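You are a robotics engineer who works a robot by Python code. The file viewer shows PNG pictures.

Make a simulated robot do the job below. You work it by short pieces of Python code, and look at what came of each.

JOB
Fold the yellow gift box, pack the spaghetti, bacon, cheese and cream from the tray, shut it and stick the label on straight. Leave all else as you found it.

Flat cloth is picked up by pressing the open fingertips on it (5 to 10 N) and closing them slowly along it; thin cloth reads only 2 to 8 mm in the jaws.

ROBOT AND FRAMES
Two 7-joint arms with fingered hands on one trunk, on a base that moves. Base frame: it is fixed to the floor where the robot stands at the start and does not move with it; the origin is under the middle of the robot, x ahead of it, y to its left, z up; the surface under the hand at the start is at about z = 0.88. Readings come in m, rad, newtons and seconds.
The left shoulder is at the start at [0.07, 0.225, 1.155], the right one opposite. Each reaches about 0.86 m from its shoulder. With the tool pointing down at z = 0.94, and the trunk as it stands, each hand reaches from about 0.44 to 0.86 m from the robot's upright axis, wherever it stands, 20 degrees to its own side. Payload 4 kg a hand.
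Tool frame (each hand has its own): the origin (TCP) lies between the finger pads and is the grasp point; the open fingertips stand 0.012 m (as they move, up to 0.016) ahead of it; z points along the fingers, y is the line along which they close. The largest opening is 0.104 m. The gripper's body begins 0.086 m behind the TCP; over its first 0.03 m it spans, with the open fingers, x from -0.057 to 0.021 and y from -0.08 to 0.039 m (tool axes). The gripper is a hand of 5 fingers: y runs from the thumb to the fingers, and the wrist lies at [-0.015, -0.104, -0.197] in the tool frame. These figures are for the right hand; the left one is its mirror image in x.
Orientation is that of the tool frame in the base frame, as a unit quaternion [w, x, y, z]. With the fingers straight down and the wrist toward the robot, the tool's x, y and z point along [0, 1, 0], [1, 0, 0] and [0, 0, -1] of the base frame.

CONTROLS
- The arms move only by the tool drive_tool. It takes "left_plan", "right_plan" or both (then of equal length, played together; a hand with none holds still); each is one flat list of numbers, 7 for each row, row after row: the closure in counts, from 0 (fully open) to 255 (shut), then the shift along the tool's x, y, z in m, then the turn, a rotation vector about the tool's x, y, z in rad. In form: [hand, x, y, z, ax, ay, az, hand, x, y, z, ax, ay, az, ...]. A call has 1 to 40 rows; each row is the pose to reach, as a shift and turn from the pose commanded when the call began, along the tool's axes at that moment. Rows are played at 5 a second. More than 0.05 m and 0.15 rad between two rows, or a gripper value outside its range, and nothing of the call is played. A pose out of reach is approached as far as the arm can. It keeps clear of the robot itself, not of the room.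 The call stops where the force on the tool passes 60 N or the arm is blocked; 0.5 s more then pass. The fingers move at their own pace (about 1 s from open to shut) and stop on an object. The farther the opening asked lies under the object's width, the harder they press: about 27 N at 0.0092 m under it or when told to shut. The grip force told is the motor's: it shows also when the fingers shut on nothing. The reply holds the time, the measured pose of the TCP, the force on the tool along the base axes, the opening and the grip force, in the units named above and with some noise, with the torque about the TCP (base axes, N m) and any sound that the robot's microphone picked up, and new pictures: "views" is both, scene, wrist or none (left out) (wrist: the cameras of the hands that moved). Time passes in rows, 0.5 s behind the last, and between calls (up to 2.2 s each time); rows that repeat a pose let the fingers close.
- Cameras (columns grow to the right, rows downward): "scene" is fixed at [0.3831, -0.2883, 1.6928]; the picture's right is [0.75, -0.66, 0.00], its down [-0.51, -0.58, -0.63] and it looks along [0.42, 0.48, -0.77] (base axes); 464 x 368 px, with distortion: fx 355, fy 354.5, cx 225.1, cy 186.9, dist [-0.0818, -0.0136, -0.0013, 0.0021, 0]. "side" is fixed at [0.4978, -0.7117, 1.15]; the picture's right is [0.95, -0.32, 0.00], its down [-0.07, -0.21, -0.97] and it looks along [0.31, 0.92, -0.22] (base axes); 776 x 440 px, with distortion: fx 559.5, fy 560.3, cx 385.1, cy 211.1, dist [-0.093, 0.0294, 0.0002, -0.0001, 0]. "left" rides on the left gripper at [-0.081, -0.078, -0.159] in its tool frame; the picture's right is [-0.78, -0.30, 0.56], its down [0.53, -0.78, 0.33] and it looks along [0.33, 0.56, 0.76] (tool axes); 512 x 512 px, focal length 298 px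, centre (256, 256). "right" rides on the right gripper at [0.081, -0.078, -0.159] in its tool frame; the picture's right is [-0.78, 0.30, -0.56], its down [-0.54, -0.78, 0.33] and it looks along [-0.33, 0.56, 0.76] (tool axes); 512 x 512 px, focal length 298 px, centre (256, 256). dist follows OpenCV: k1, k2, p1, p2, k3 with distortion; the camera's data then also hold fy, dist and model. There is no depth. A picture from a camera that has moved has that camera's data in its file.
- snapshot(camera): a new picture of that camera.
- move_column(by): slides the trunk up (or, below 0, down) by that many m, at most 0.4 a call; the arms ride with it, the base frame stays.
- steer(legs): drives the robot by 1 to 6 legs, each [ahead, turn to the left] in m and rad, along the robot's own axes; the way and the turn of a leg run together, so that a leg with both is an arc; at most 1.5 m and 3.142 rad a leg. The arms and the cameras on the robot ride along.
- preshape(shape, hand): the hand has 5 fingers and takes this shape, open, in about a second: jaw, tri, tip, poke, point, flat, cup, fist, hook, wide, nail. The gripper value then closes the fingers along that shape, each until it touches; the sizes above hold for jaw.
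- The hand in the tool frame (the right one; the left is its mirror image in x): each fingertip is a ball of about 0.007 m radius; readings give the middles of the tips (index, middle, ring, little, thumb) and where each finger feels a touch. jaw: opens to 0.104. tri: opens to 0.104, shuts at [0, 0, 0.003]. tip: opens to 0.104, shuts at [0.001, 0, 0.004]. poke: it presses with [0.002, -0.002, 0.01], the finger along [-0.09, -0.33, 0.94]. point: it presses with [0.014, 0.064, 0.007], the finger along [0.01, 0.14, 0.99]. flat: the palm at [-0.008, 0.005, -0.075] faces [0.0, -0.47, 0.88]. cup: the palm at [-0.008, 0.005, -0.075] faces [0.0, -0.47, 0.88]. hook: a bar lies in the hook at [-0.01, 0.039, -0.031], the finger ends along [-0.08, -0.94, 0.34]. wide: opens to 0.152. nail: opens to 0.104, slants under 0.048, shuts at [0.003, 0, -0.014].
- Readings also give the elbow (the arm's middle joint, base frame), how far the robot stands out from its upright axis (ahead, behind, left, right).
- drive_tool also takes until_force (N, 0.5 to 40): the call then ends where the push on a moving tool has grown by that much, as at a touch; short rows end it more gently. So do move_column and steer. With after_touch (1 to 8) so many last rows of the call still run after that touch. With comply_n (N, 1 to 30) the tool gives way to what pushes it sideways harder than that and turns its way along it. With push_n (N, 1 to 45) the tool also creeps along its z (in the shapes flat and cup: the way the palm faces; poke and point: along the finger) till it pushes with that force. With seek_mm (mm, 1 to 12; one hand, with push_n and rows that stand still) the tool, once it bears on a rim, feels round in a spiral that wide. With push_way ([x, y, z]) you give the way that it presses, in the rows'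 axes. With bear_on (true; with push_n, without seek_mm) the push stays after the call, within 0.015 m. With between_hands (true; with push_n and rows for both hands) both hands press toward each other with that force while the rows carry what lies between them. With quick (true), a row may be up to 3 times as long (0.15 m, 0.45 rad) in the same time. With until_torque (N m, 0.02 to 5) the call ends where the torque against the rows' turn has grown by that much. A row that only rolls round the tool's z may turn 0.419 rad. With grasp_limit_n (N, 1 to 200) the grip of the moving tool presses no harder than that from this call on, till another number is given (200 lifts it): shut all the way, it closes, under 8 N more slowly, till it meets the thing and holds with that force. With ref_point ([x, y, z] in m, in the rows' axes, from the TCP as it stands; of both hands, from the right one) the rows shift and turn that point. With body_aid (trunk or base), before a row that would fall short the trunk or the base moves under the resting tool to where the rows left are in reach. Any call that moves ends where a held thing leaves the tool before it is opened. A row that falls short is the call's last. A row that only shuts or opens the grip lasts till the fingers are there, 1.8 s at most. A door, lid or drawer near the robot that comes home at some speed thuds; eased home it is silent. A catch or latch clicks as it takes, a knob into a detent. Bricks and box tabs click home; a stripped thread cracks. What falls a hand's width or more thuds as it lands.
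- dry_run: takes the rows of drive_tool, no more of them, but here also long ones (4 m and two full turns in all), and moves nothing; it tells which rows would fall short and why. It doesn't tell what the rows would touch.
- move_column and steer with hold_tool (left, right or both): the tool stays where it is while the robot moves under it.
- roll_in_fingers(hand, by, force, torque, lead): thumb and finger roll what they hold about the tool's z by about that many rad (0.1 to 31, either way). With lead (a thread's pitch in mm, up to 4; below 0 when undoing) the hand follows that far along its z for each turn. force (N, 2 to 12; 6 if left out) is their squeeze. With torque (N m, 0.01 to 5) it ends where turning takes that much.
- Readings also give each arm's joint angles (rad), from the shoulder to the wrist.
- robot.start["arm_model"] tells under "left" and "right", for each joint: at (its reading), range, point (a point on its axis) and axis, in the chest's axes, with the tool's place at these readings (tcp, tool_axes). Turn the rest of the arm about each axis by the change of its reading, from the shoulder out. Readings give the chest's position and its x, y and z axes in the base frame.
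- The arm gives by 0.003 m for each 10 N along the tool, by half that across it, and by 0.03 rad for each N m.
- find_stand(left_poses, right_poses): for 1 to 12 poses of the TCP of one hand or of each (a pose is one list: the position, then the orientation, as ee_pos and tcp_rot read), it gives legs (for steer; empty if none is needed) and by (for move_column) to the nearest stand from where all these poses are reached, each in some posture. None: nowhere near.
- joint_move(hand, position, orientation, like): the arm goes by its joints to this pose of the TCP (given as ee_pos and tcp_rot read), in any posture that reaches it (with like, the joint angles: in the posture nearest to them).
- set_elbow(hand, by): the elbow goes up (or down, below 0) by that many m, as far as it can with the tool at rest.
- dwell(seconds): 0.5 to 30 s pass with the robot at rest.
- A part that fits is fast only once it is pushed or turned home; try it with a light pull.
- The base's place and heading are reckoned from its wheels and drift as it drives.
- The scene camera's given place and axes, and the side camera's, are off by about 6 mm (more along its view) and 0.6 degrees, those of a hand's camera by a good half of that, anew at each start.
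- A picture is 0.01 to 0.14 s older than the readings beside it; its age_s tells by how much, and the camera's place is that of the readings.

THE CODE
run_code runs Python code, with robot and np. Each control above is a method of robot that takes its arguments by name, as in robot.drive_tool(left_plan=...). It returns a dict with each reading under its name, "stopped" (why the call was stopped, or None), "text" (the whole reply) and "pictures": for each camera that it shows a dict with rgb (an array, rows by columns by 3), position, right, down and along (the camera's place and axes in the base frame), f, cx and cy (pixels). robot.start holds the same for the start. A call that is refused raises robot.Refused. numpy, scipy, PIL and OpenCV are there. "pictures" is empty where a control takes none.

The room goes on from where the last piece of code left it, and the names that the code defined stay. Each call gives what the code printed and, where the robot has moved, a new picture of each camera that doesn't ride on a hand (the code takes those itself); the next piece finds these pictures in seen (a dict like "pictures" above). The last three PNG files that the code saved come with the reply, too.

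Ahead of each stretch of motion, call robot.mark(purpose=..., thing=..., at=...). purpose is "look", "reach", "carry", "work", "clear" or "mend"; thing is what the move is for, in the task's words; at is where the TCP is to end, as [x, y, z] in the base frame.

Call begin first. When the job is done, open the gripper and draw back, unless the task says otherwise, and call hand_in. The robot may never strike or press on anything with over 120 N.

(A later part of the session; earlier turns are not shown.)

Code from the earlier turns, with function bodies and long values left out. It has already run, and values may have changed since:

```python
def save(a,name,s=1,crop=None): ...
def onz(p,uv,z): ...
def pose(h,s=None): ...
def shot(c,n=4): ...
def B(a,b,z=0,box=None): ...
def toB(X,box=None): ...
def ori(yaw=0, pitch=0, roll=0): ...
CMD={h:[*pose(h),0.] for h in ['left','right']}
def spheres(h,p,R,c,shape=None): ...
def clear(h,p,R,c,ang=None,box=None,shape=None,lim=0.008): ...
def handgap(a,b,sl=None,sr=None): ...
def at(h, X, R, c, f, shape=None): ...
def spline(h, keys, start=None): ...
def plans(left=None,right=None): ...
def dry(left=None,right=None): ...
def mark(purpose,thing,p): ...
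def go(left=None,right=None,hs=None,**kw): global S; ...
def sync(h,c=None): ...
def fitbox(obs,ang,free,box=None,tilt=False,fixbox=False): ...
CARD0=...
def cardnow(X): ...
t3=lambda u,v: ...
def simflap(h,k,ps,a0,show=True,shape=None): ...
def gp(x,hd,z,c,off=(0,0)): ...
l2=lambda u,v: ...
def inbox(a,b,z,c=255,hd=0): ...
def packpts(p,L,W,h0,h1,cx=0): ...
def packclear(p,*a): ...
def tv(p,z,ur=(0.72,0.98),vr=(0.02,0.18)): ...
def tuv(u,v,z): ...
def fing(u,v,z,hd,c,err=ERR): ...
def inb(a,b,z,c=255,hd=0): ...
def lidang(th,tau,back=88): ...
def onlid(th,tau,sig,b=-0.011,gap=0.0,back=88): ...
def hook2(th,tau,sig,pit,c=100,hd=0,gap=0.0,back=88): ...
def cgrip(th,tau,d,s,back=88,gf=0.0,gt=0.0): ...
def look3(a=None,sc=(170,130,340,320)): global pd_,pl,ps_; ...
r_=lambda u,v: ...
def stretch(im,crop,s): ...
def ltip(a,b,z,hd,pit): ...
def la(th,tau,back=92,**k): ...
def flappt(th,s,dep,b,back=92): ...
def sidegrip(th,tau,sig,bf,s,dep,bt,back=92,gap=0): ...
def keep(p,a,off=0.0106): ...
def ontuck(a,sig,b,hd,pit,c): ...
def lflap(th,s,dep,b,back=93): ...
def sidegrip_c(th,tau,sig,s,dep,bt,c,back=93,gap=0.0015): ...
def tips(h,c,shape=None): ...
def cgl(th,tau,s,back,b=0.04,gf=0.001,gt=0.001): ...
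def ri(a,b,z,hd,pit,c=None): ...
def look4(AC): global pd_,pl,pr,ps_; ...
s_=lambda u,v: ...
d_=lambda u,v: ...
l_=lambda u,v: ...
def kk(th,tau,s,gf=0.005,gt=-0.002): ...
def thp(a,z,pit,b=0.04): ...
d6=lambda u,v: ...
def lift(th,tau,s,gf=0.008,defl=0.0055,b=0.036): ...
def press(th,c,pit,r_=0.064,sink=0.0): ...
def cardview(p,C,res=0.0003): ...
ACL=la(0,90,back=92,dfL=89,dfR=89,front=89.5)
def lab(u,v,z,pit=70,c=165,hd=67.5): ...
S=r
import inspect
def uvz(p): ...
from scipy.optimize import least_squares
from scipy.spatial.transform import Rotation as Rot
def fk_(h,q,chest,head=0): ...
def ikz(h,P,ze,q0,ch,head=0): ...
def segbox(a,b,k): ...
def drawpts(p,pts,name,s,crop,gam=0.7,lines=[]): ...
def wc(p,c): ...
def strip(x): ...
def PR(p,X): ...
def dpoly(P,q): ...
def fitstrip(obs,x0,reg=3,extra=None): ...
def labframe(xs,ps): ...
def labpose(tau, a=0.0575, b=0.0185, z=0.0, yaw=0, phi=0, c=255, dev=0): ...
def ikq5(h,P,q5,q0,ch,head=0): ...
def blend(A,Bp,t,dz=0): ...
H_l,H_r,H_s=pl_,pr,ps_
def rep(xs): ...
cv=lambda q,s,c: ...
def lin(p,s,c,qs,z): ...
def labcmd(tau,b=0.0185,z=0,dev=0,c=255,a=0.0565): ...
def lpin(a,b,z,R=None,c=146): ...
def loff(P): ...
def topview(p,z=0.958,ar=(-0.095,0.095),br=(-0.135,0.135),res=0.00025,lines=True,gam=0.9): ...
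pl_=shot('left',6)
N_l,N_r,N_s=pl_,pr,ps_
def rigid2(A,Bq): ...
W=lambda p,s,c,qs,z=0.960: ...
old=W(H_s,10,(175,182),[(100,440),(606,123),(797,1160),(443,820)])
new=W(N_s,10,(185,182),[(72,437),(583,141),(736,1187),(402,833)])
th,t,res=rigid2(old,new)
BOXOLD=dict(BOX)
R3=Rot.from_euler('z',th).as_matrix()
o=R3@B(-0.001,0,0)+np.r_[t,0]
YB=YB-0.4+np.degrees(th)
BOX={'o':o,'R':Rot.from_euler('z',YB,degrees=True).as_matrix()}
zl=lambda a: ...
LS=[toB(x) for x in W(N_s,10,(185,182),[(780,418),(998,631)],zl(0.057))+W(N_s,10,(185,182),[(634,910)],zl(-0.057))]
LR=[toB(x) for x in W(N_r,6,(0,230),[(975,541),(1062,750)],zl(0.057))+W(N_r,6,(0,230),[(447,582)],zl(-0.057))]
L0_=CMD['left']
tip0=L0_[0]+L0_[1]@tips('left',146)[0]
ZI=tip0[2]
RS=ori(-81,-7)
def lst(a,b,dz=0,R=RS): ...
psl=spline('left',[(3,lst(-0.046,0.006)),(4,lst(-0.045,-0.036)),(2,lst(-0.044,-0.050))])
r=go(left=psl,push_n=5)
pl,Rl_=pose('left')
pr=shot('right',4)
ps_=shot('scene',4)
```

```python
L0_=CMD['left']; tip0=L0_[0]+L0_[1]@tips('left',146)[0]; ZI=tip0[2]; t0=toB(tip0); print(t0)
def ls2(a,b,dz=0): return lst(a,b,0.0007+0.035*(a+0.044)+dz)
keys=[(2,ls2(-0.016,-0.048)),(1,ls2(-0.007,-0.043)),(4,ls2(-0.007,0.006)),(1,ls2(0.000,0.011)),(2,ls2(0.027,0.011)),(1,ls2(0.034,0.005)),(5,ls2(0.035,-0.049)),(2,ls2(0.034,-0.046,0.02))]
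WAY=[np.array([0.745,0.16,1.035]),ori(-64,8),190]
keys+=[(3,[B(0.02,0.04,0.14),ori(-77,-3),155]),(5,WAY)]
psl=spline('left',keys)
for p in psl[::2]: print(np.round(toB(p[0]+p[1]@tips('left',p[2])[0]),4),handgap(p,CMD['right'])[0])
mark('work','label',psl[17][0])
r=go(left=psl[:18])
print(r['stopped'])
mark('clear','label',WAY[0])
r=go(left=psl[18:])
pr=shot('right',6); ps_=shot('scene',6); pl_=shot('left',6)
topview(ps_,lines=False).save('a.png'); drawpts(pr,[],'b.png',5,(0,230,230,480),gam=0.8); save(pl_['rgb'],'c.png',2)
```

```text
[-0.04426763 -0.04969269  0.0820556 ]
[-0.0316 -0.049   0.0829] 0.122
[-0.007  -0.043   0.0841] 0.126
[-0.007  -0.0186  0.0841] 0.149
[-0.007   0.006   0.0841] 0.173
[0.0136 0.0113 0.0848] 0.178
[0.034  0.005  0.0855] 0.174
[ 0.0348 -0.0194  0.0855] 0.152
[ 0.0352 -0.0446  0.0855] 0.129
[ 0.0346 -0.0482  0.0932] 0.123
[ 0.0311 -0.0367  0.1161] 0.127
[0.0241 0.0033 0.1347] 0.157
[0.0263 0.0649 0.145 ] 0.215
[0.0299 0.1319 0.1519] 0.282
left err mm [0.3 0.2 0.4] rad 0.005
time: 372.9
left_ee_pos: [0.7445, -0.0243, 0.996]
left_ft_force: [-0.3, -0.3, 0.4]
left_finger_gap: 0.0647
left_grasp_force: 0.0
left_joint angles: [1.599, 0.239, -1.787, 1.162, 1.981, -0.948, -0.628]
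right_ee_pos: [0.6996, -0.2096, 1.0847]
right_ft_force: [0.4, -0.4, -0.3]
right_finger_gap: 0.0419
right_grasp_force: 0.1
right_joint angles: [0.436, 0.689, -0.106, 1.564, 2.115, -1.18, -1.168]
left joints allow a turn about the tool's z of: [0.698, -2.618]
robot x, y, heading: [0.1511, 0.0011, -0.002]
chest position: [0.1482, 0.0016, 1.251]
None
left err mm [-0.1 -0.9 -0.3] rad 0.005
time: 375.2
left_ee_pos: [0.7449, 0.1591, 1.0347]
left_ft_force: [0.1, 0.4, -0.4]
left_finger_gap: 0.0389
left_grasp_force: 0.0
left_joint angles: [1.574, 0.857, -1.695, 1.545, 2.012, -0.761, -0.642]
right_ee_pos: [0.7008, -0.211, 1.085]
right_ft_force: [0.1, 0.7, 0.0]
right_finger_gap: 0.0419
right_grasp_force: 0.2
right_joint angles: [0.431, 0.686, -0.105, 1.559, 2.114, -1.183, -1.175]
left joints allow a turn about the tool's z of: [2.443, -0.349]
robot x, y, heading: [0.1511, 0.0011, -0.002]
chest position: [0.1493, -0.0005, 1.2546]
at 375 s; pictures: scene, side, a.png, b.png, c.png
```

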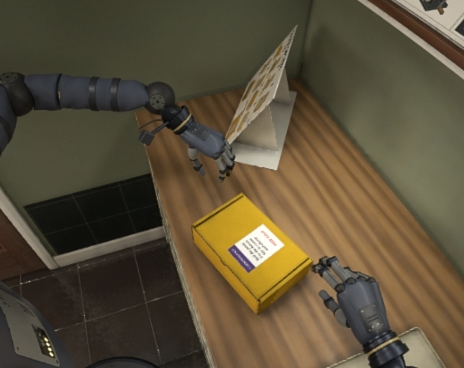

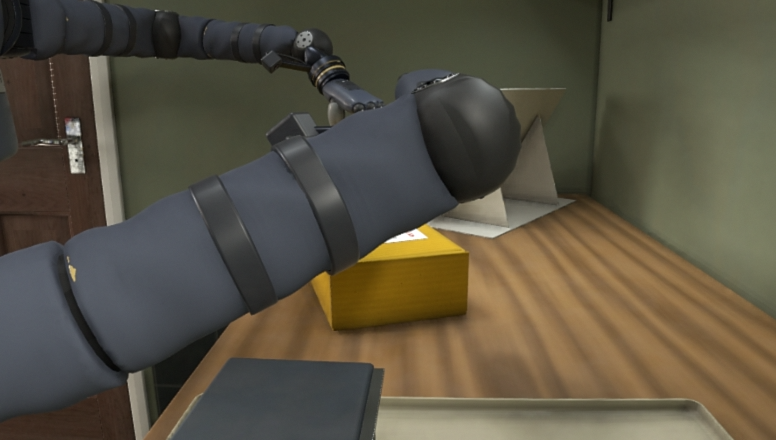

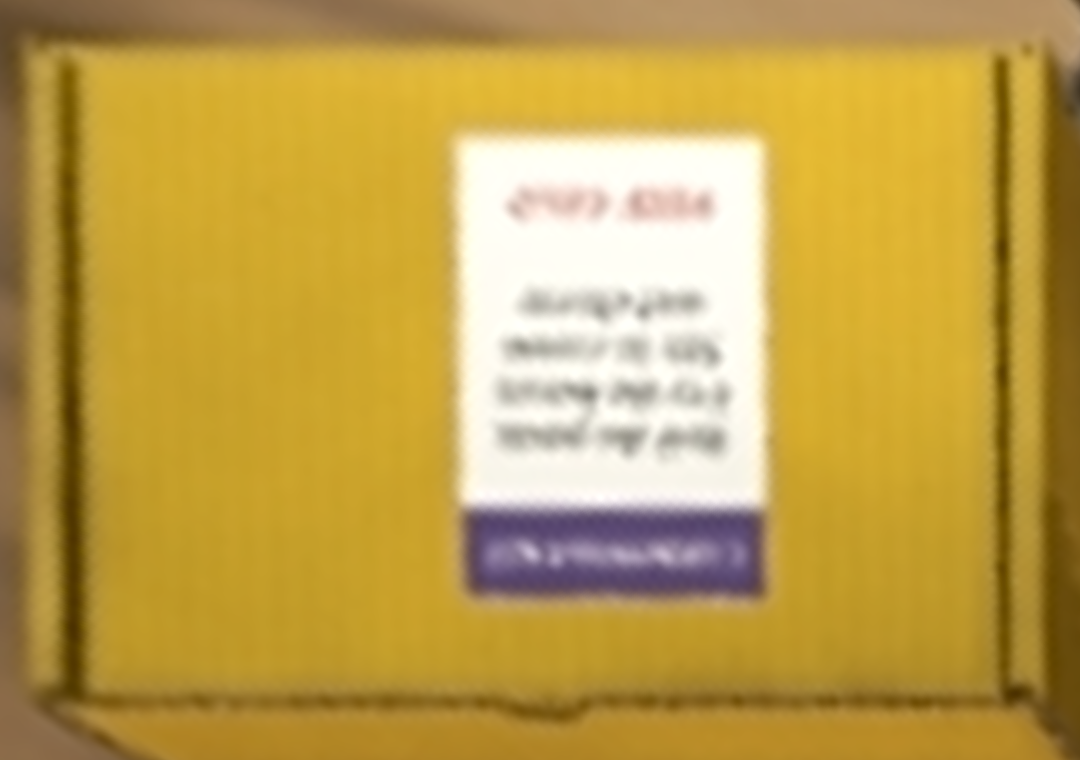

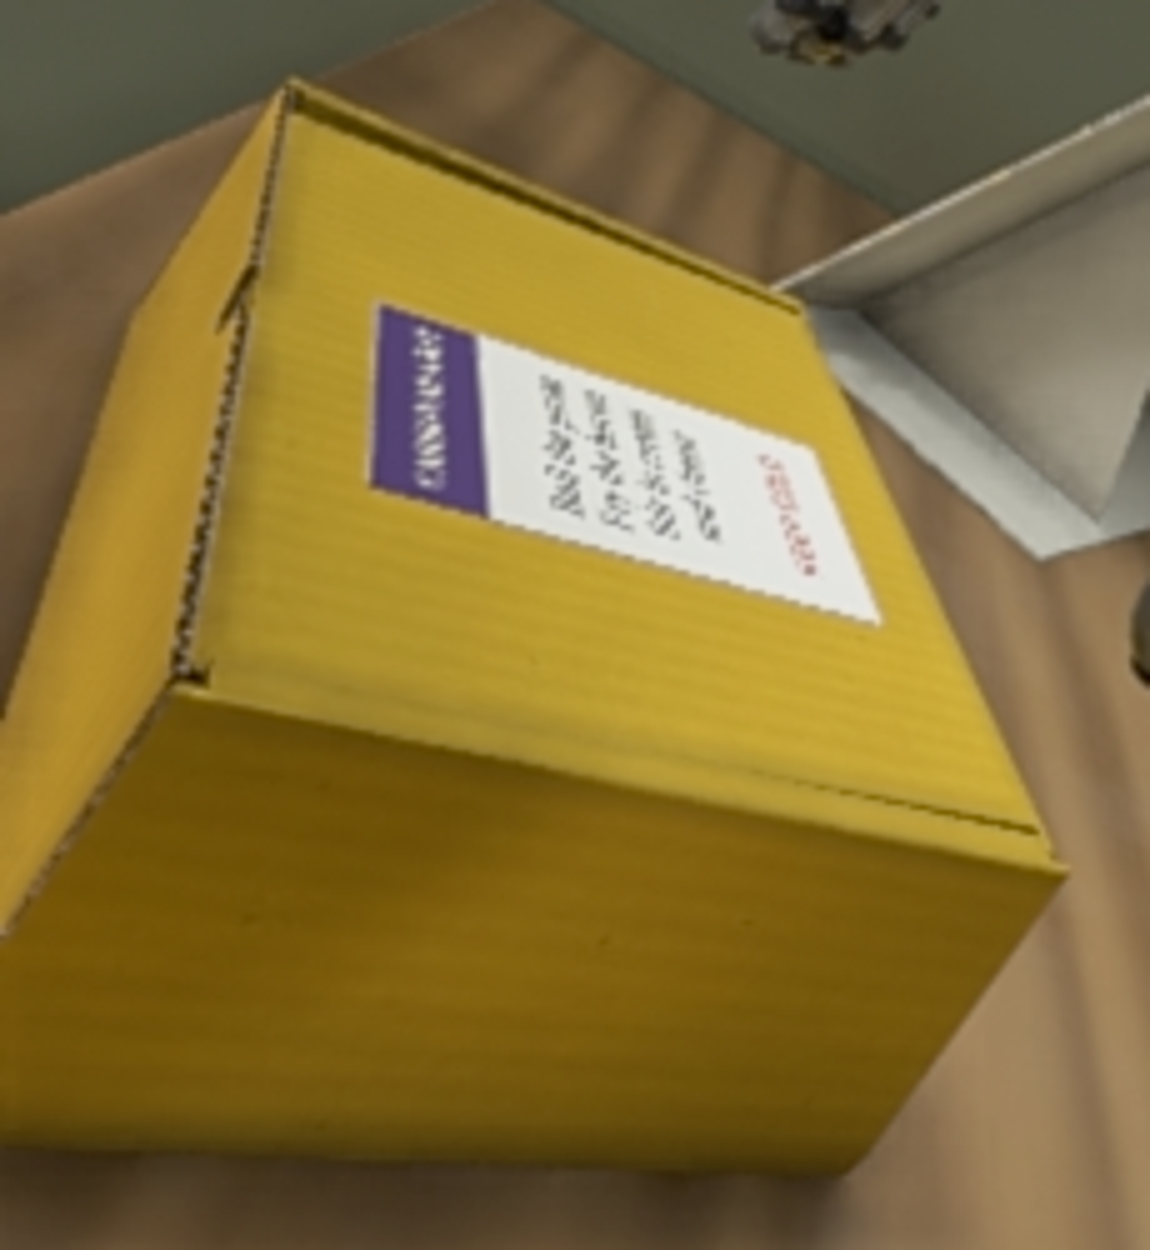

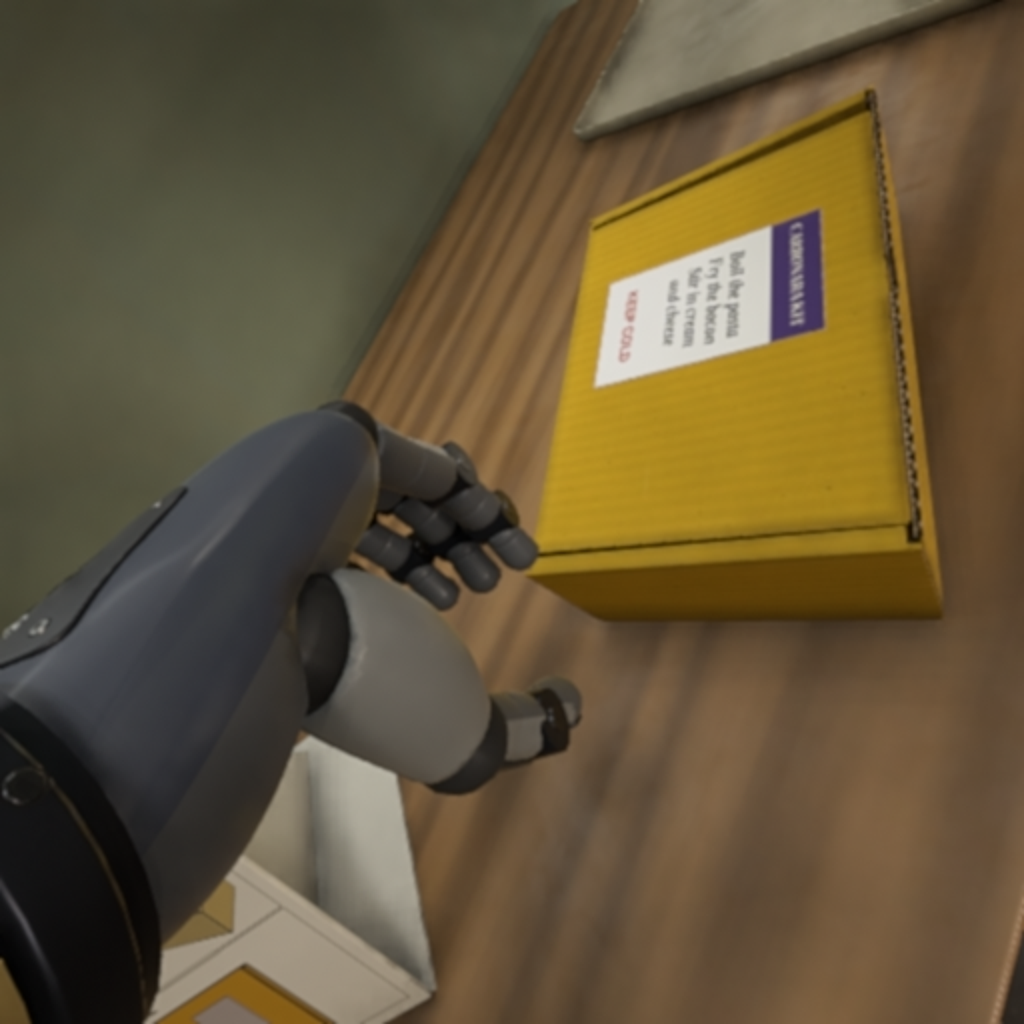

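```python
print(CARD0)
CN={k:cardnow(np.array(v)) for k,v in CARD0.items()} if isinstance(CARD0,dict) else None
print(CN)
def cardlines(Cc): return [[Cc['bl'],Cc['tl'],Cc['tr'],Cc['br'],Cc['bl']]]+([[Cc['br'],Cc['fr']]] if 'fr' in Cc else [])
drawpts(ps_,[],'a.png',5,(190,0,400,230),gam=0.9,lines=cardlines(CN)+cardlines(CARD0))
p0=robot.start['pictures']['scene']; drawpts(p0,[],'b.png',5,(190,0,400,230),gam=0.9,lines=cardlines(CARD0))
print({k:S[k] for k in S if 'stand' in k or 'elbow' in k or 'out' in k})
print(list(S.keys()))
```

```text
{'tl': array([1.34580907, 0.43964894, 1.14565979]), 'tr': array([1.19746842, 0.05113798, 1.14501103]), 'br': array([1.05983664, 0.10344096, 0.88524587]), 'bl': array([1.21030967, 0.49440879, 0.88541525]), 'fr': array([1.23548793, 0.03605428, 0.88361367])}
{'tl': array([1.31056421, 0.39863675, 1.14557438]), 'tr': array([0.96118575, 0.17306989, 1.14492562]), 'br': array([0.88113137, 0.29663932, 0.88516046]), 'bl': array([1.23368231, 0.52292634, 0.88532983]), 'fr': array([0.98292422, 0.13842252, 0.88352826])}
{'left_elbow': [0.4497, 0.4608, 1.2521], 'right_elbow': [0.3466, -0.4299, 1.0308], "left joints allow a turn about the tool's z of": [2.443, -0.349], 'stands out': [0.663, 0.27, 0.532, 0.501]}
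['stopped', 'text', 'time', 'left_ee_pos', 'left_tcp_rot', 'left_ft_force', 'left_torque', 'left_finger_gap', 'left_grasp_force', 'left_shape', 'left_fingertips', 'left_joint angles', 'left_elbow', 'right_ee_pos', 'right_tcp_rot', 'right_ft_force', 'right_torque', 'right_finger_gap', 'right_grasp_force', 'right_shape', 'right_fingertips', 'right_joint angles', 'right_elbow', "left joints allow a turn about the tool's z of", 'trunk travel left (down, up)', 'robot x, y, heading', 'stands out', 'chest position', 'chest axes', 'pictures']
at 375 s; pictures: a.png, b.png
```

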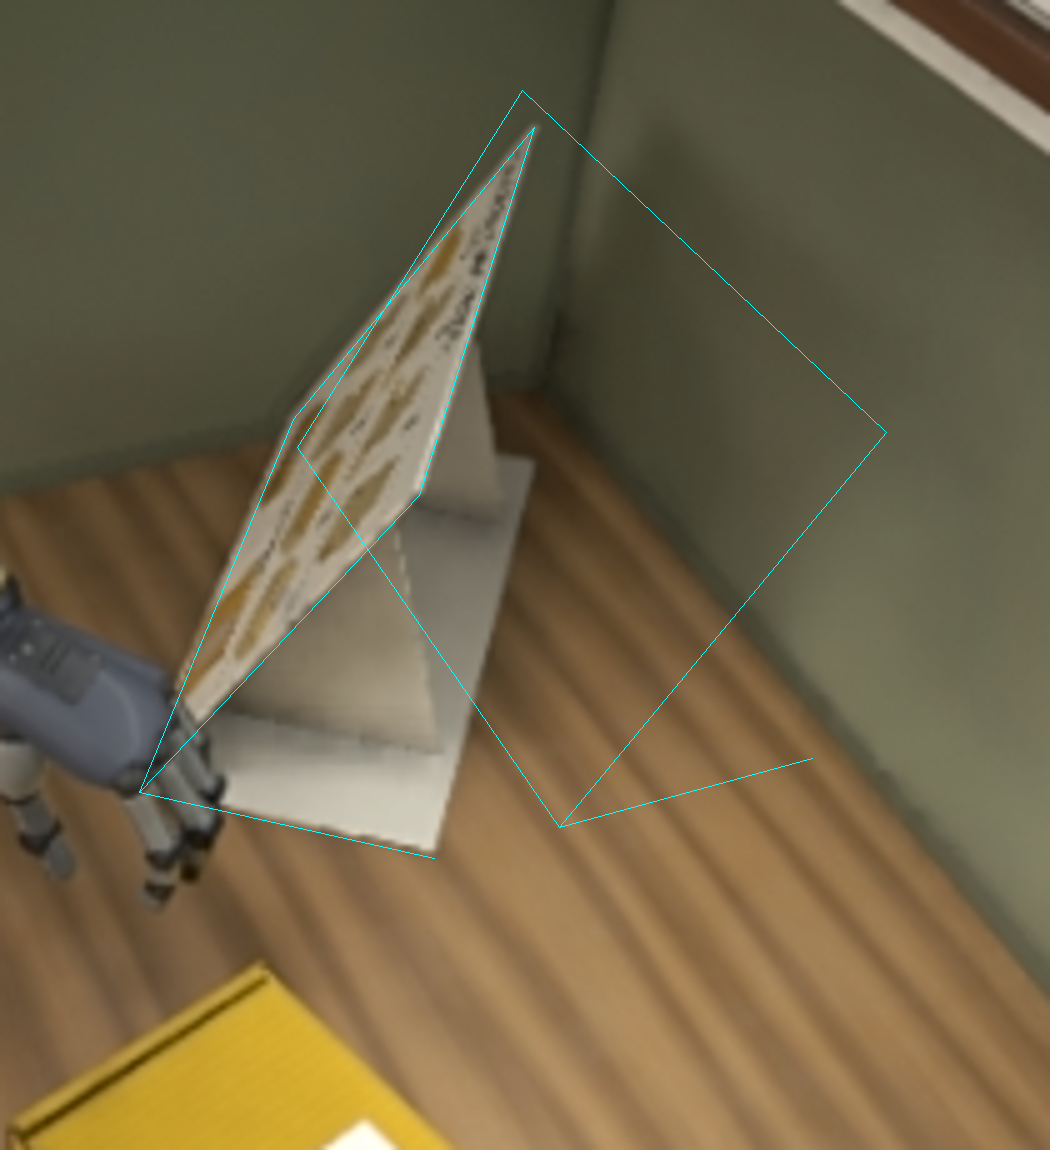

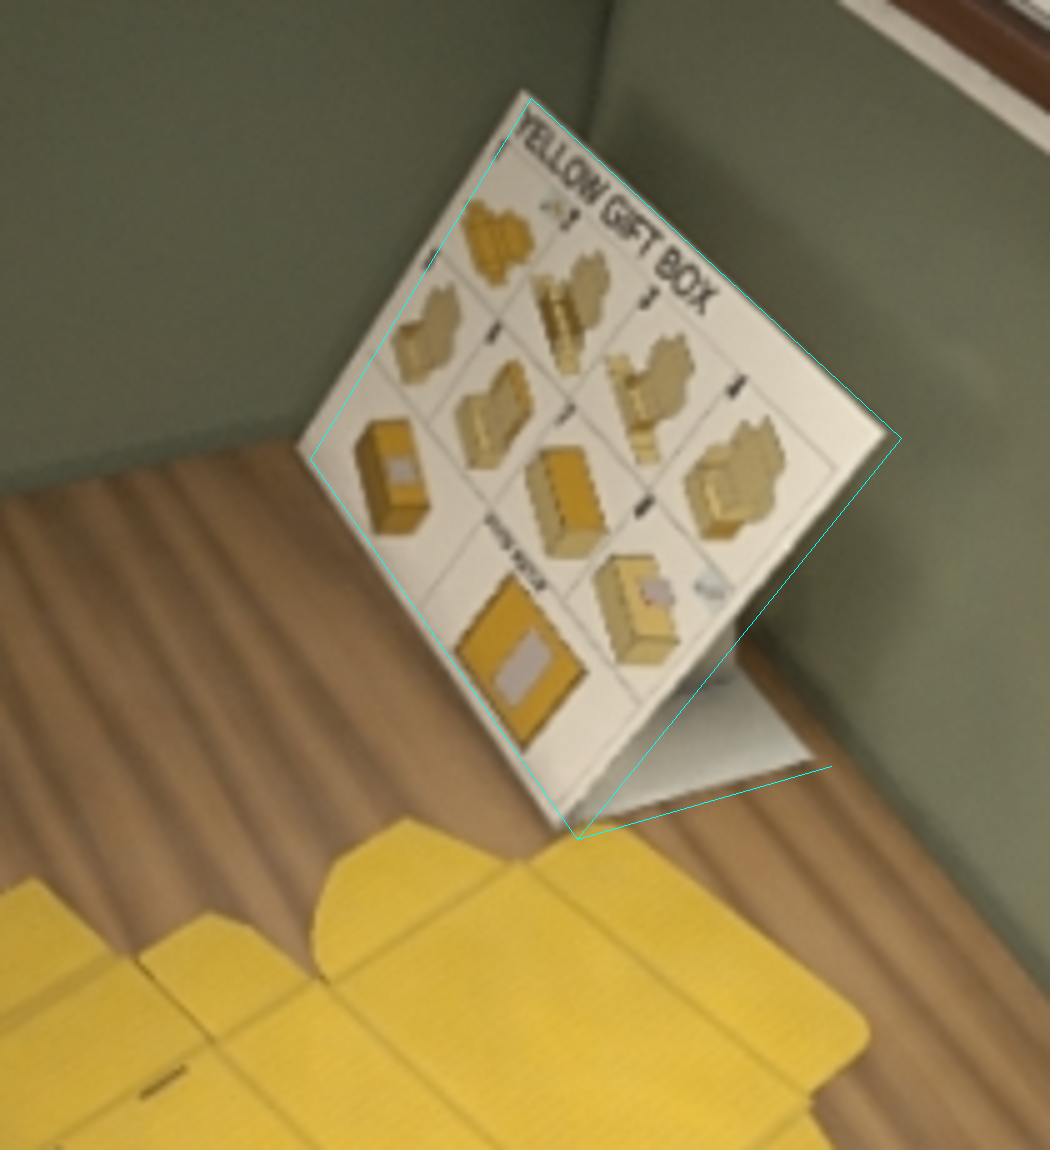

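```python
thc,tc,_=rigid2([CN[k] for k in CN],[CARD0[k] for k in CN]); R2=np.array([[np.cos(thc),-np.sin(thc)],[np.sin(thc),np.cos(thc)]])
PC=np.r_[np.linalg.solve(np.eye(2)-R2,tc),0]; print(np.degrees(thc),PC)
def cframe(Cc):
    e=Cc['bl']-Cc['br']; e[2]=0; e/=np.linalg.norm(e); up=Cc['tr']-Cc['br']; up-=e*(up@e); up/=np.linalg.norm(up); n=np.cross(up,e); n*=np.sign(n[2]); return e,up,n
e_,up_,n_=cframe(CN); print(e_,up_,n_)
CP=CN['br']+0.035*e_+0.055*up_+0.008*n_; print(CP)
def cpush(t,back=0,dz=0,c=232,pit=34):
    X=PC+Rot.from_euler('z',t,degrees=True).apply(CP-PC); hd=np.degrees(np.arctan2(-n_[1],-n_[0]))+t
    X=X-back*np.array([np.cos(np.radians(hd)),np.sin(np.radians(hd)),0])+[0,0,dz]
    return list(at('left',X,ori(hd+10,pit),c,0))
def ikl(h,P,q0,ch,head):
    def f(q):
        p,R,pts=fk_(h,q,ch,head); return np.r_[p-P[0],0.2*Rot.from_matrix(R@P[1].T).as_rotvec(),0.0005*(q-q0)]
    r=least_squares(f,q0); return r.x,np.abs(r.fun[:6]).max(),fk_(h,r.x,ch,head)[2]
for ahead,turn in ((0.03,-26),(0,-35),(0.04,-22)):
    c2=np.array([0.149+ahead*np.cos(np.radians(turn/2)),ahead*np.sin(np.radians(turn/2)),1.253]); q=np.array(S['left_joint angles']); print(ahead,turn)
    for P in (CMD['left'],cpush(0,0.04),cpush(12),cpush(24),cpush(36.5)):
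        q,e,pts=ikl('left',P,q,c2,turn); print('  ',np.round(P[0],3),np.round(q,2),'e%.3f'%e,np.round(pts[3],2),np.round(pts[5],2),clear('left',P[0],P[1],P[2],ang=ACL,lim=0.03))
    q,e,pts=ikl('right',CMD['right'],np.array(S['right_joint angles']),c2,turn); print('  right',np.round(q,2),'e%.3f'%e,np.round(pts[3],2),'disp %.3f'%segbox(pts[3],pts[5],'disp'))
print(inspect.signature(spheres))
```

```text
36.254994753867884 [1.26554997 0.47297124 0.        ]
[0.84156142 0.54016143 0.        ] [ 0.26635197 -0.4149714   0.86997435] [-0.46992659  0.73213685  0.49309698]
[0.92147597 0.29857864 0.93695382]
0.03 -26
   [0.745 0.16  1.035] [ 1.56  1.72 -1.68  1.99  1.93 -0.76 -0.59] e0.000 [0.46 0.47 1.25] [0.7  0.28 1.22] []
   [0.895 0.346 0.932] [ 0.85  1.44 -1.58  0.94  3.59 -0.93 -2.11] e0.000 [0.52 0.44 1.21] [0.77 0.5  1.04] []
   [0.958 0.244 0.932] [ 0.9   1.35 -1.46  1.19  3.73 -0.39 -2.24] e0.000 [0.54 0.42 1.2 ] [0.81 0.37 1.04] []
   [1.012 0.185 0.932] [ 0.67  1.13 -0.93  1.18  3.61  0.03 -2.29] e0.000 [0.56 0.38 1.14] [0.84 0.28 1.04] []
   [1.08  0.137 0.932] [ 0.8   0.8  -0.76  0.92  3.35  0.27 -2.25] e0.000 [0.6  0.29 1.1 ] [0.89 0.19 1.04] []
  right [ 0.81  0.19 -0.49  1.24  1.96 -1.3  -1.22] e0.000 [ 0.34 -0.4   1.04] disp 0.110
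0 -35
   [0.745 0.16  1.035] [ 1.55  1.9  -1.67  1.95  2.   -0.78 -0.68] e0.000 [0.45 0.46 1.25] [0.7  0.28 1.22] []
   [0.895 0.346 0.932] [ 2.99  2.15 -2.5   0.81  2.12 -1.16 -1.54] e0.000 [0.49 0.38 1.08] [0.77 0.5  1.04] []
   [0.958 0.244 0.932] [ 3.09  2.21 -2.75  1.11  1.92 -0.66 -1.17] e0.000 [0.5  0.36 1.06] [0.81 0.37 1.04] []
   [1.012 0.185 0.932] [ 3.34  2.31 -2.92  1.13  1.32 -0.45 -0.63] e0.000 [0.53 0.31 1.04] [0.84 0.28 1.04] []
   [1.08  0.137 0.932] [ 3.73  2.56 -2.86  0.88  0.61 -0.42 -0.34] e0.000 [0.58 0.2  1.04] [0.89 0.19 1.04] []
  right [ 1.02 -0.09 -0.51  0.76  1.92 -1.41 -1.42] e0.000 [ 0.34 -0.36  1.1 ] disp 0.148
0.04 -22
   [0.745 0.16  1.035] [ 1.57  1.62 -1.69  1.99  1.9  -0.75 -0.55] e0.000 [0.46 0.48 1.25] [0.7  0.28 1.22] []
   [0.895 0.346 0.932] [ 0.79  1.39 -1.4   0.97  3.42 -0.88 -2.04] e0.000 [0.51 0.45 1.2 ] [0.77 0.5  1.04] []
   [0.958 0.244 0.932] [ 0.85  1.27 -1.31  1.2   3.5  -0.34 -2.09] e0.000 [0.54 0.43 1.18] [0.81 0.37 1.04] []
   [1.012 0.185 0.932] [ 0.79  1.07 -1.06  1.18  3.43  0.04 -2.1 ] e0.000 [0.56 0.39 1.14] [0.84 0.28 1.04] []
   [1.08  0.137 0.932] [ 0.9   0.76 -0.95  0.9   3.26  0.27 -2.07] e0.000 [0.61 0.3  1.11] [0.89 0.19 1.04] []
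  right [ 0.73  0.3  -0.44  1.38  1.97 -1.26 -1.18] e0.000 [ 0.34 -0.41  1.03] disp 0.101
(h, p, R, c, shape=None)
at 375 s; pictures: none, as the robot has not moved
```

```python
def cpush(t,back=0,dz=0,c=232,pit=32):
    X=PC+Rot.from_euler('z',t,degrees=True).apply(CP-PC); hd=np.degrees(np.arctan2(-n_[1],-n_[0]))+t
    X=X-back*np.array([np.cos(np.radians(hd)),np.sin(np.radians(hd)),0])+[0,0,dz]
    return list(at('left',X,ori(-37+t*0.7,pit),c,0))
mark('mend','instruction card',cpush(36.3)[0])
r=robot.steer(legs=[[0.035,-0.38]],hold_tool='both'); print(r['stopped'])
S.update({k:v for k,v in r.items() if k!='pictures'})
print(S['robot x, y, heading'],S['chest position'],S['left_ee_pos'],S['right_ee_pos'],S['left_joint angles'],S['left_elbow'],S['right_elbow'],S['left_ft_force'],S['right_ft_force'])
sync('left',190); sync('right',150)
W1=[np.array([0.80,0.31,0.985]),ori(-47,22),220]
psl=spline('left',[(6,W1),(4,cpush(0,0.035,0.004)),(3,cpush(0,0.005))]+[(3,cpush(t)) for t in (6,12,18,24,30,36)])
dry(left=psl)
def cardclear(P,Cc):
    e,up,n=cframe(Cc); Wp,rr,nm=spheres('left',P[0],P[1],P[2]); L=(Wp-Cc['br'])@np.array([e,up,n]).T
    d=np.linalg.norm(np.maximum(0,np.maximum(np.array([0,0,-0.002])-L,L-np.array([0.42,0.30,0]))),axis=1)-rr; i=np.argmin(d); return nm[i],round(d[i]*1000)
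print([cardclear(p,CN) for p in psl[:14]]); print([clear('left',p[0],p[1],p[2],ang=ACL,lim=0.02) for p in psl[::3]])
```

```text
None
[0.1799, -0.0034, -0.383] [0.1835, -0.0063, 1.2561] [0.7464, 0.1587, 1.0343] [0.7004, -0.2101, 1.0836] [1.55, 1.599, -1.679, 1.974, 1.897, -0.738, -0.545] [0.4663, 0.4795, 1.253] [0.3416, -0.4069, 1.0354] [-0.2, 0.6, 0.2] [0.2, 0.6, 0.0]
left hand would fall short: row 8, 9, 10, 11, 12, 13, 14, 15, 16, 17, 18, 19, 20, 21, 22, 23, 24, 25, 26, 27, 28, 29, 30, 31 (row 8: joint 3, 5 at its end (1 is at the shoulder); short by 0.013 m and 0.035 rad; another posture of the arm reaches the last pose; with body_aid the robot looks for a place from which the rows are in reach)
left fingertips at the last pose, as now bent (base frame): [[1.1, 0.126, 0.945], [1.103, 0.143, 0.944], [1.105, 0.159, 0.948], [1.103, 0.175, 0.959], [1.056, 0.142, 0.917]]
[(np.str_('f3'), 133), (np.str_('f3'), 119), (np.str_('f3'), 106), (np.str_('f3'), 98), (np.str_('f2'), 93), (np.str_('f2'), 88), (np.str_('f1'), 76), (np.str_('f0'), 57), (np.str_('f0'), 43), (np.str_('f0'), 33), (np.str_('f0'), 26), (np.str_('f0'), 16), (np.str_('f0'), 5), (np.str_('f0'), -7)]
[[], [], [], [], [], [], [], [], [], [], []]
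at 379 s; pictures: scene, side
```

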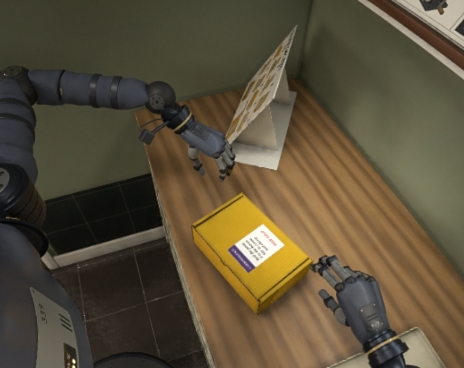

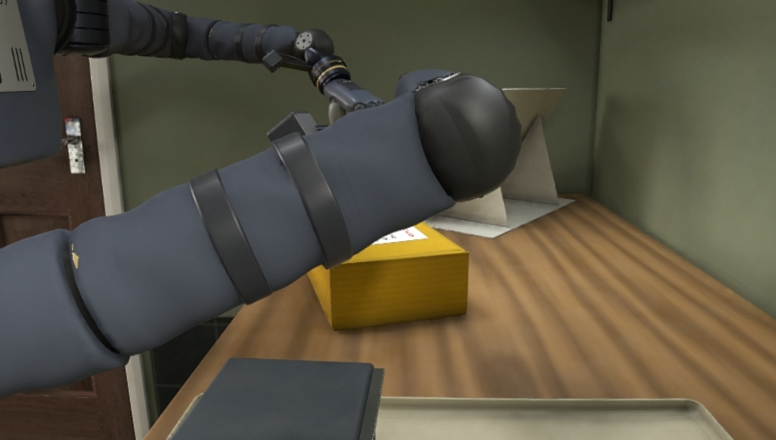

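```python
def cpush(t,back=0,dz=0,c=150,pit=14,hd0=-37,k=0.7):
    X=PC+Rot.from_euler('z',t,degrees=True).apply(CP-PC); hd=np.degrees(np.arctan2(-n_[1],-n_[0]))+t
    X=X-back*np.array([np.cos(np.radians(hd)),np.sin(np.radians(hd)),0])+[0,0,dz]
    return list(at('left',X,ori(hd0+t*k,pit),c,0))
def pth(p0,p1,hd0,k,c=150):
    kw=lambda t: dict(pit=p0+(p1-p0)*t/36,hd0=hd0,k=k,c=c)
    W1=[np.array([0.79,0.31,0.99]),ori((hd0-64)/2+5,p0),c]
    return spline('left',[(6,W1),(4,cpush(0,0.035,0.004,**kw(0))),(3,cpush(0,0.005,**kw(0)))]+[(3,cpush(t,**kw(t))) for t in (6,12,18,24,30,36)])
for a in ((10,16,-37,0.7),(6,12,-37,0.7),(12,20,-30,0.6)):
    print(a); psl=pth(*a); dry(left=psl); print([cardclear(p,CN) for p in psl[6:14]])
```

```text
(10, 16, -37, 0.7)
every row is in reach
left fingertips at the last pose, as now bent (base frame): [[1.079, 0.131, 0.934], [1.081, 0.148, 0.934], [1.085, 0.163, 0.938], [1.086, 0.178, 0.95], [1.029, 0.147, 0.92]]
[(np.str_('f1'), 70), (np.str_('f0'), 53), (np.str_('f0'), 42), (np.str_('f0'), 33), (np.str_('f0'), 26), (np.str_('f0'), 16), (np.str_('f0'), 5), (np.str_('f0'), -7)]
(6, 12, -37, 0.7)
every row is in reach
left fingertips at the last pose, as now bent (base frame): [[1.079, 0.131, 0.935], [1.081, 0.148, 0.935], [1.085, 0.163, 0.939], [1.087, 0.178, 0.951], [1.028, 0.148, 0.925]]
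[(np.str_('f1'), 69), (np.str_('f0'), 53), (np.str_('f0'), 41), (np.str_('f0'), 33), (np.str_('f0'), 26), (np.str_('f0'), 16), (np.str_('f0'), 5), (np.str_('f0'), -7)]
(12, 20, -30, 0.6)
every row is in reach
left fingertips at the last pose, as now bent (base frame): [[1.079, 0.13, 0.933], [1.081, 0.147, 0.933], [1.083, 0.163, 0.937], [1.083, 0.178, 0.949], [1.029, 0.144, 0.916]]
[(np.str_('f1'), 71), (np.str_('f0'), 53), (np.str_('f0'), 42), (np.str_('f0'), 33), (np.str_('f0'), 26), (np.str_('f0'), 16), (np.str_('f0'), 5), (np.str_('f0'), -7)]
at 379 s; pictures: scene, side
```

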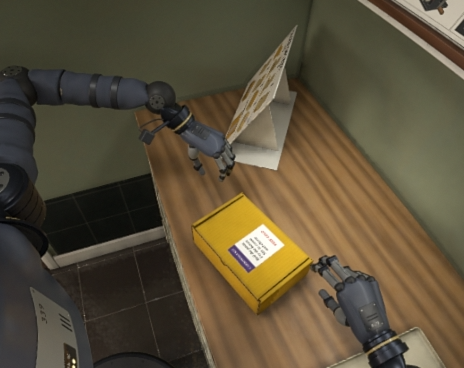

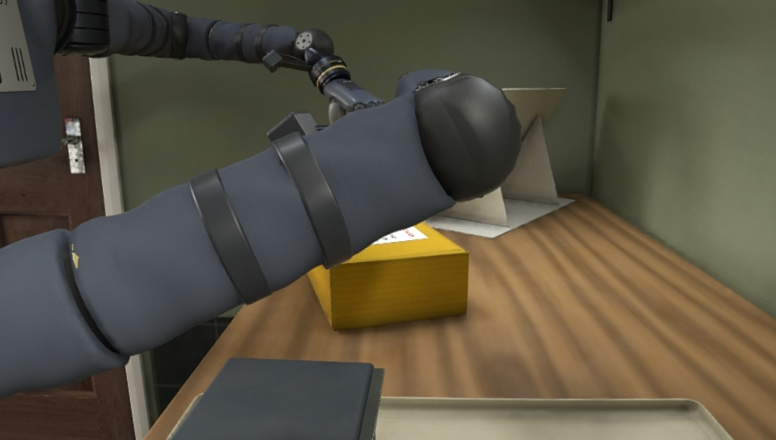

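```python
psl=pth(10,16,-37,0.7)
mark('mend','instruction card',psl[21][0])
r=go(left=psl[:13]); 
if not r['stopped']:
    r=go(left=psl[13:22],until_force=12)
print(r['stopped'])
ps_=shot('scene',4); pl_=shot('left',4); pd_=shot('side',4)
def cardat(t): return {k:PC+Rot.from_euler('z',t,degrees=True).apply(v-PC) for k,v in CN.items()}
drawpts(ps_,[],'a.png',5,(190,0,400,230),gam=0.9,lines=cardlines(cardat(18))+cardlines(CARD0)); drawpts(pl_,[],'b.png',2,None,gam=0.9,lines=[cardlines(cardat(18))[1]])
```

```text
left err mm [-0.8 -2.1 -0.8] rad 0.003
time: 382.1
left_ee_pos: [0.8911, 0.3284, 0.9329]
left_ft_force: [0.9, 0.0, 0.2]
left_finger_gap: 0.0622
left_grasp_force: 0.0
left_joint angles: [1.412, 1.44, -1.871, 1.265, 2.47, -0.487, -1.04]
right_ee_pos: [0.7006, -0.21, 1.0836]
right_ft_force: [0.7, 0.8, -0.1]
right_finger_gap: 0.0419
right_grasp_force: 0.1
right_joint angles: [0.744, 0.302, -0.457, 1.349, 1.986, -1.257, -1.194]
left joints allow a turn about the tool's z of: [1.047, -0.175]
robot x, y, heading: [0.1799, -0.0034, -0.381]
chest position: [0.1834, -0.0064, 1.2561]
left err mm [-1.4 -1.4  0.5] rad 0.004
time: 387.6
left_ee_pos: [0.9588, 0.2205, 0.9322]
left_ft_force: [-1.5, 1.1, 1.2]
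left_finger_gap: 0.0627
left_grasp_force: 0.0
left_touch: [[-0.0099, 0.0407, 0.0122], -, -, -, -]
left_joint angles: [1.73, 1.122, -2.342, 1.286, 1.798, -0.122, 0.056]
right_ee_pos: [0.7005, -0.2101, 1.0837]
right_ft_force: [1.1, -0.1, 0.0]
right_finger_gap: 0.0419
right_grasp_force: 0.1
right_joint angles: [0.745, 0.304, -0.457, 1.351, 1.986, -1.255, -1.189]
left joints allow a turn about the tool's z of: [0.0, 0.0]
robot x, y, heading: [0.1799, -0.0034, -0.381]
chest position: [0.1838, -0.0068, 1.2528]
None
at 388 s; pictures: scene, side, a.png, b.png
```

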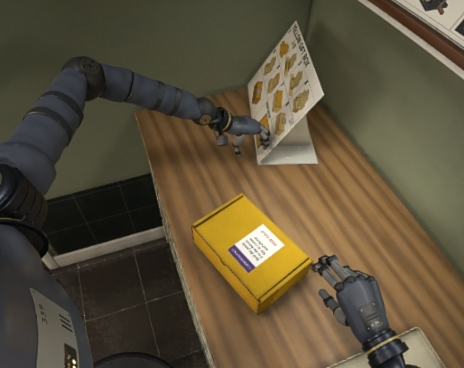

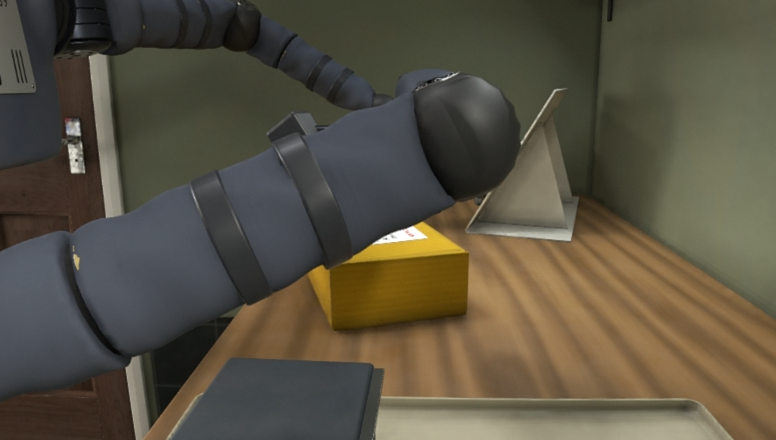

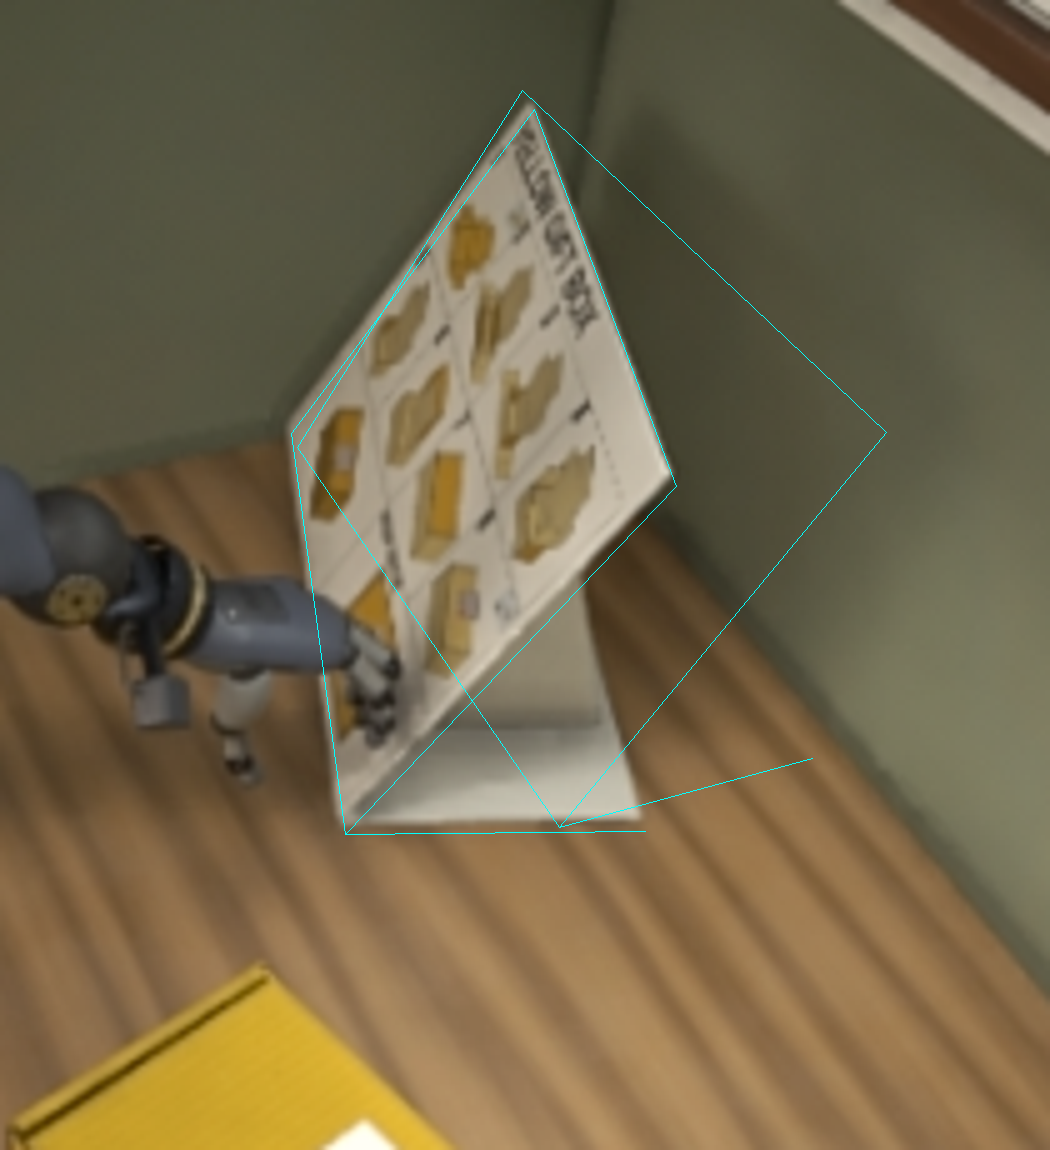

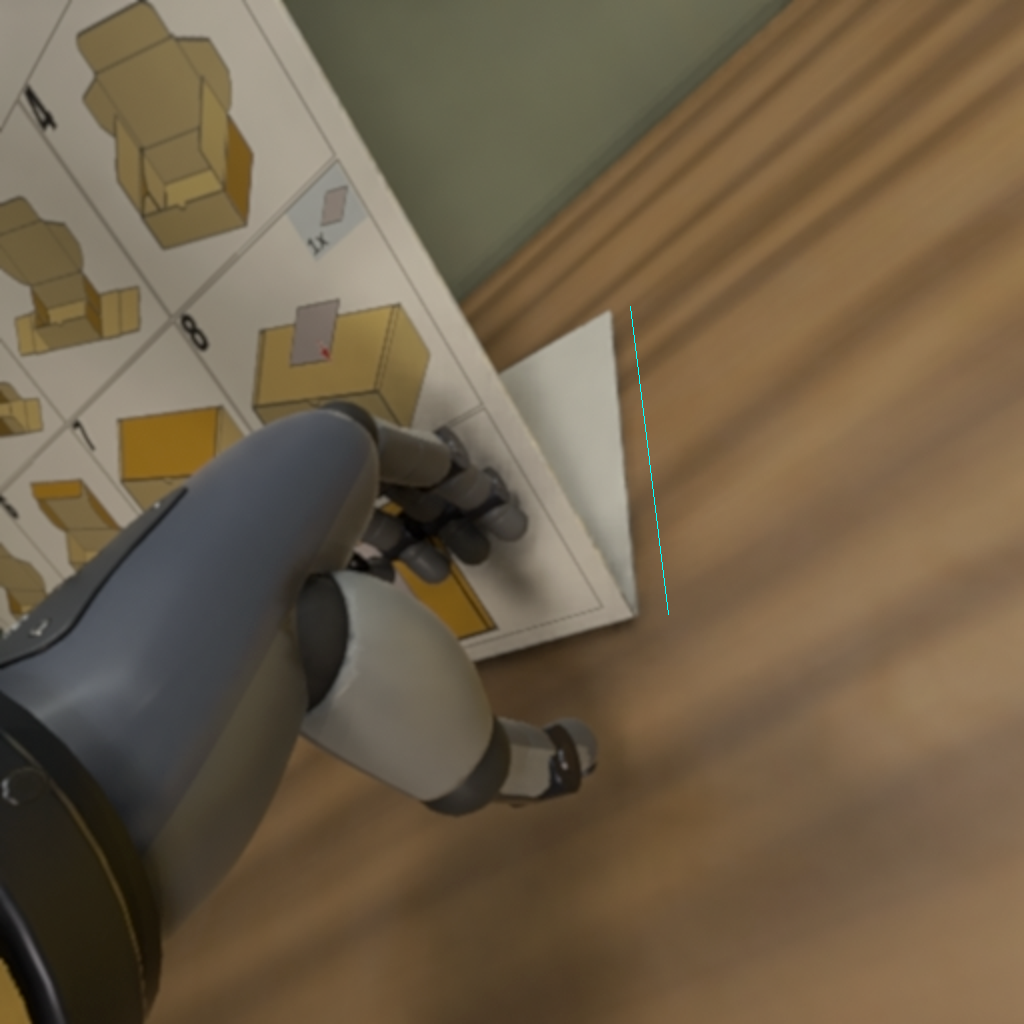

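```python
def cp2(t,sh=0,back=0,dz=0,pit=None):
    P=cpush(t,back,dz,pit=10+4*t/36 if pit is None else pit); e=Rot.from_euler('z',t,degrees=True).apply(e_); P[0]=P[0]-sh*e; return P
psl=spline('left',[(3,cp2(24,0.003,pit=13)),(3,cp2(30,0.006,pit=13.5)),(3,cp2(36.3,0.008,pit=14))])
d=robot.dry_run(**plans(psl,None)); print(d['text'][:300])
assert 'every row is in reach' in d['text']
mark('mend','instruction card',psl[-1][0])
r=go(left=psl,until_force=12)
print(r['stopped'])
ps_=shot('scene',6); pl_=shot('left',4); pd_=shot('side',4)
drawpts(ps_,[],'a.png',5,(190,0,400,230),gam=0.9,lines=cardlines(CARD0)); drawpts(pl_,[],'b.png',2,None,gam=0.9,lines=[cardlines(CARD0)[1]])
```

```text
every row is in reach
left fingertips at the last pose, as now bent (base frame): [[1.088, 0.12, 0.937], [1.092, 0.137, 0.937], [1.095, 0.153, 0.941], [1.097, 0.168, 0.953], [1.016, 0.141, 0.919]]
left err mm [ 1.  -0.6 -0.5] rad 0.005
time: 393.1
left_ee_pos: [1.0538, 0.1341, 0.9305]
left_ft_force: [-0.8, -0.4, 1.0]
left_finger_gap: 0.0621
left_grasp_force: 0.0
left_touch: [[-0.0098, 0.0401, 0.0119], -, -, -, -]
left_joint angles: [1.491, 0.757, -2.044, 0.873, 1.243, -0.314, 0.766]
right_ee_pos: [0.7005, -0.2102, 1.0836]
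right_ft_force: [0.6, 0.0, 0.4]
right_finger_gap: 0.0419
right_grasp_force: 0.0
right_joint angles: [0.75, 0.307, -0.463, 1.354, 1.99, -1.251, -1.185]
left joints allow a turn about the tool's z of: [0.0, 0.0]
robot x, y, heading: [0.1799, -0.0034, -0.381]
chest position: [0.1831, -0.0072, 1.2507]
None
at 393 s; pictures: scene, side, a.png, b.png
```

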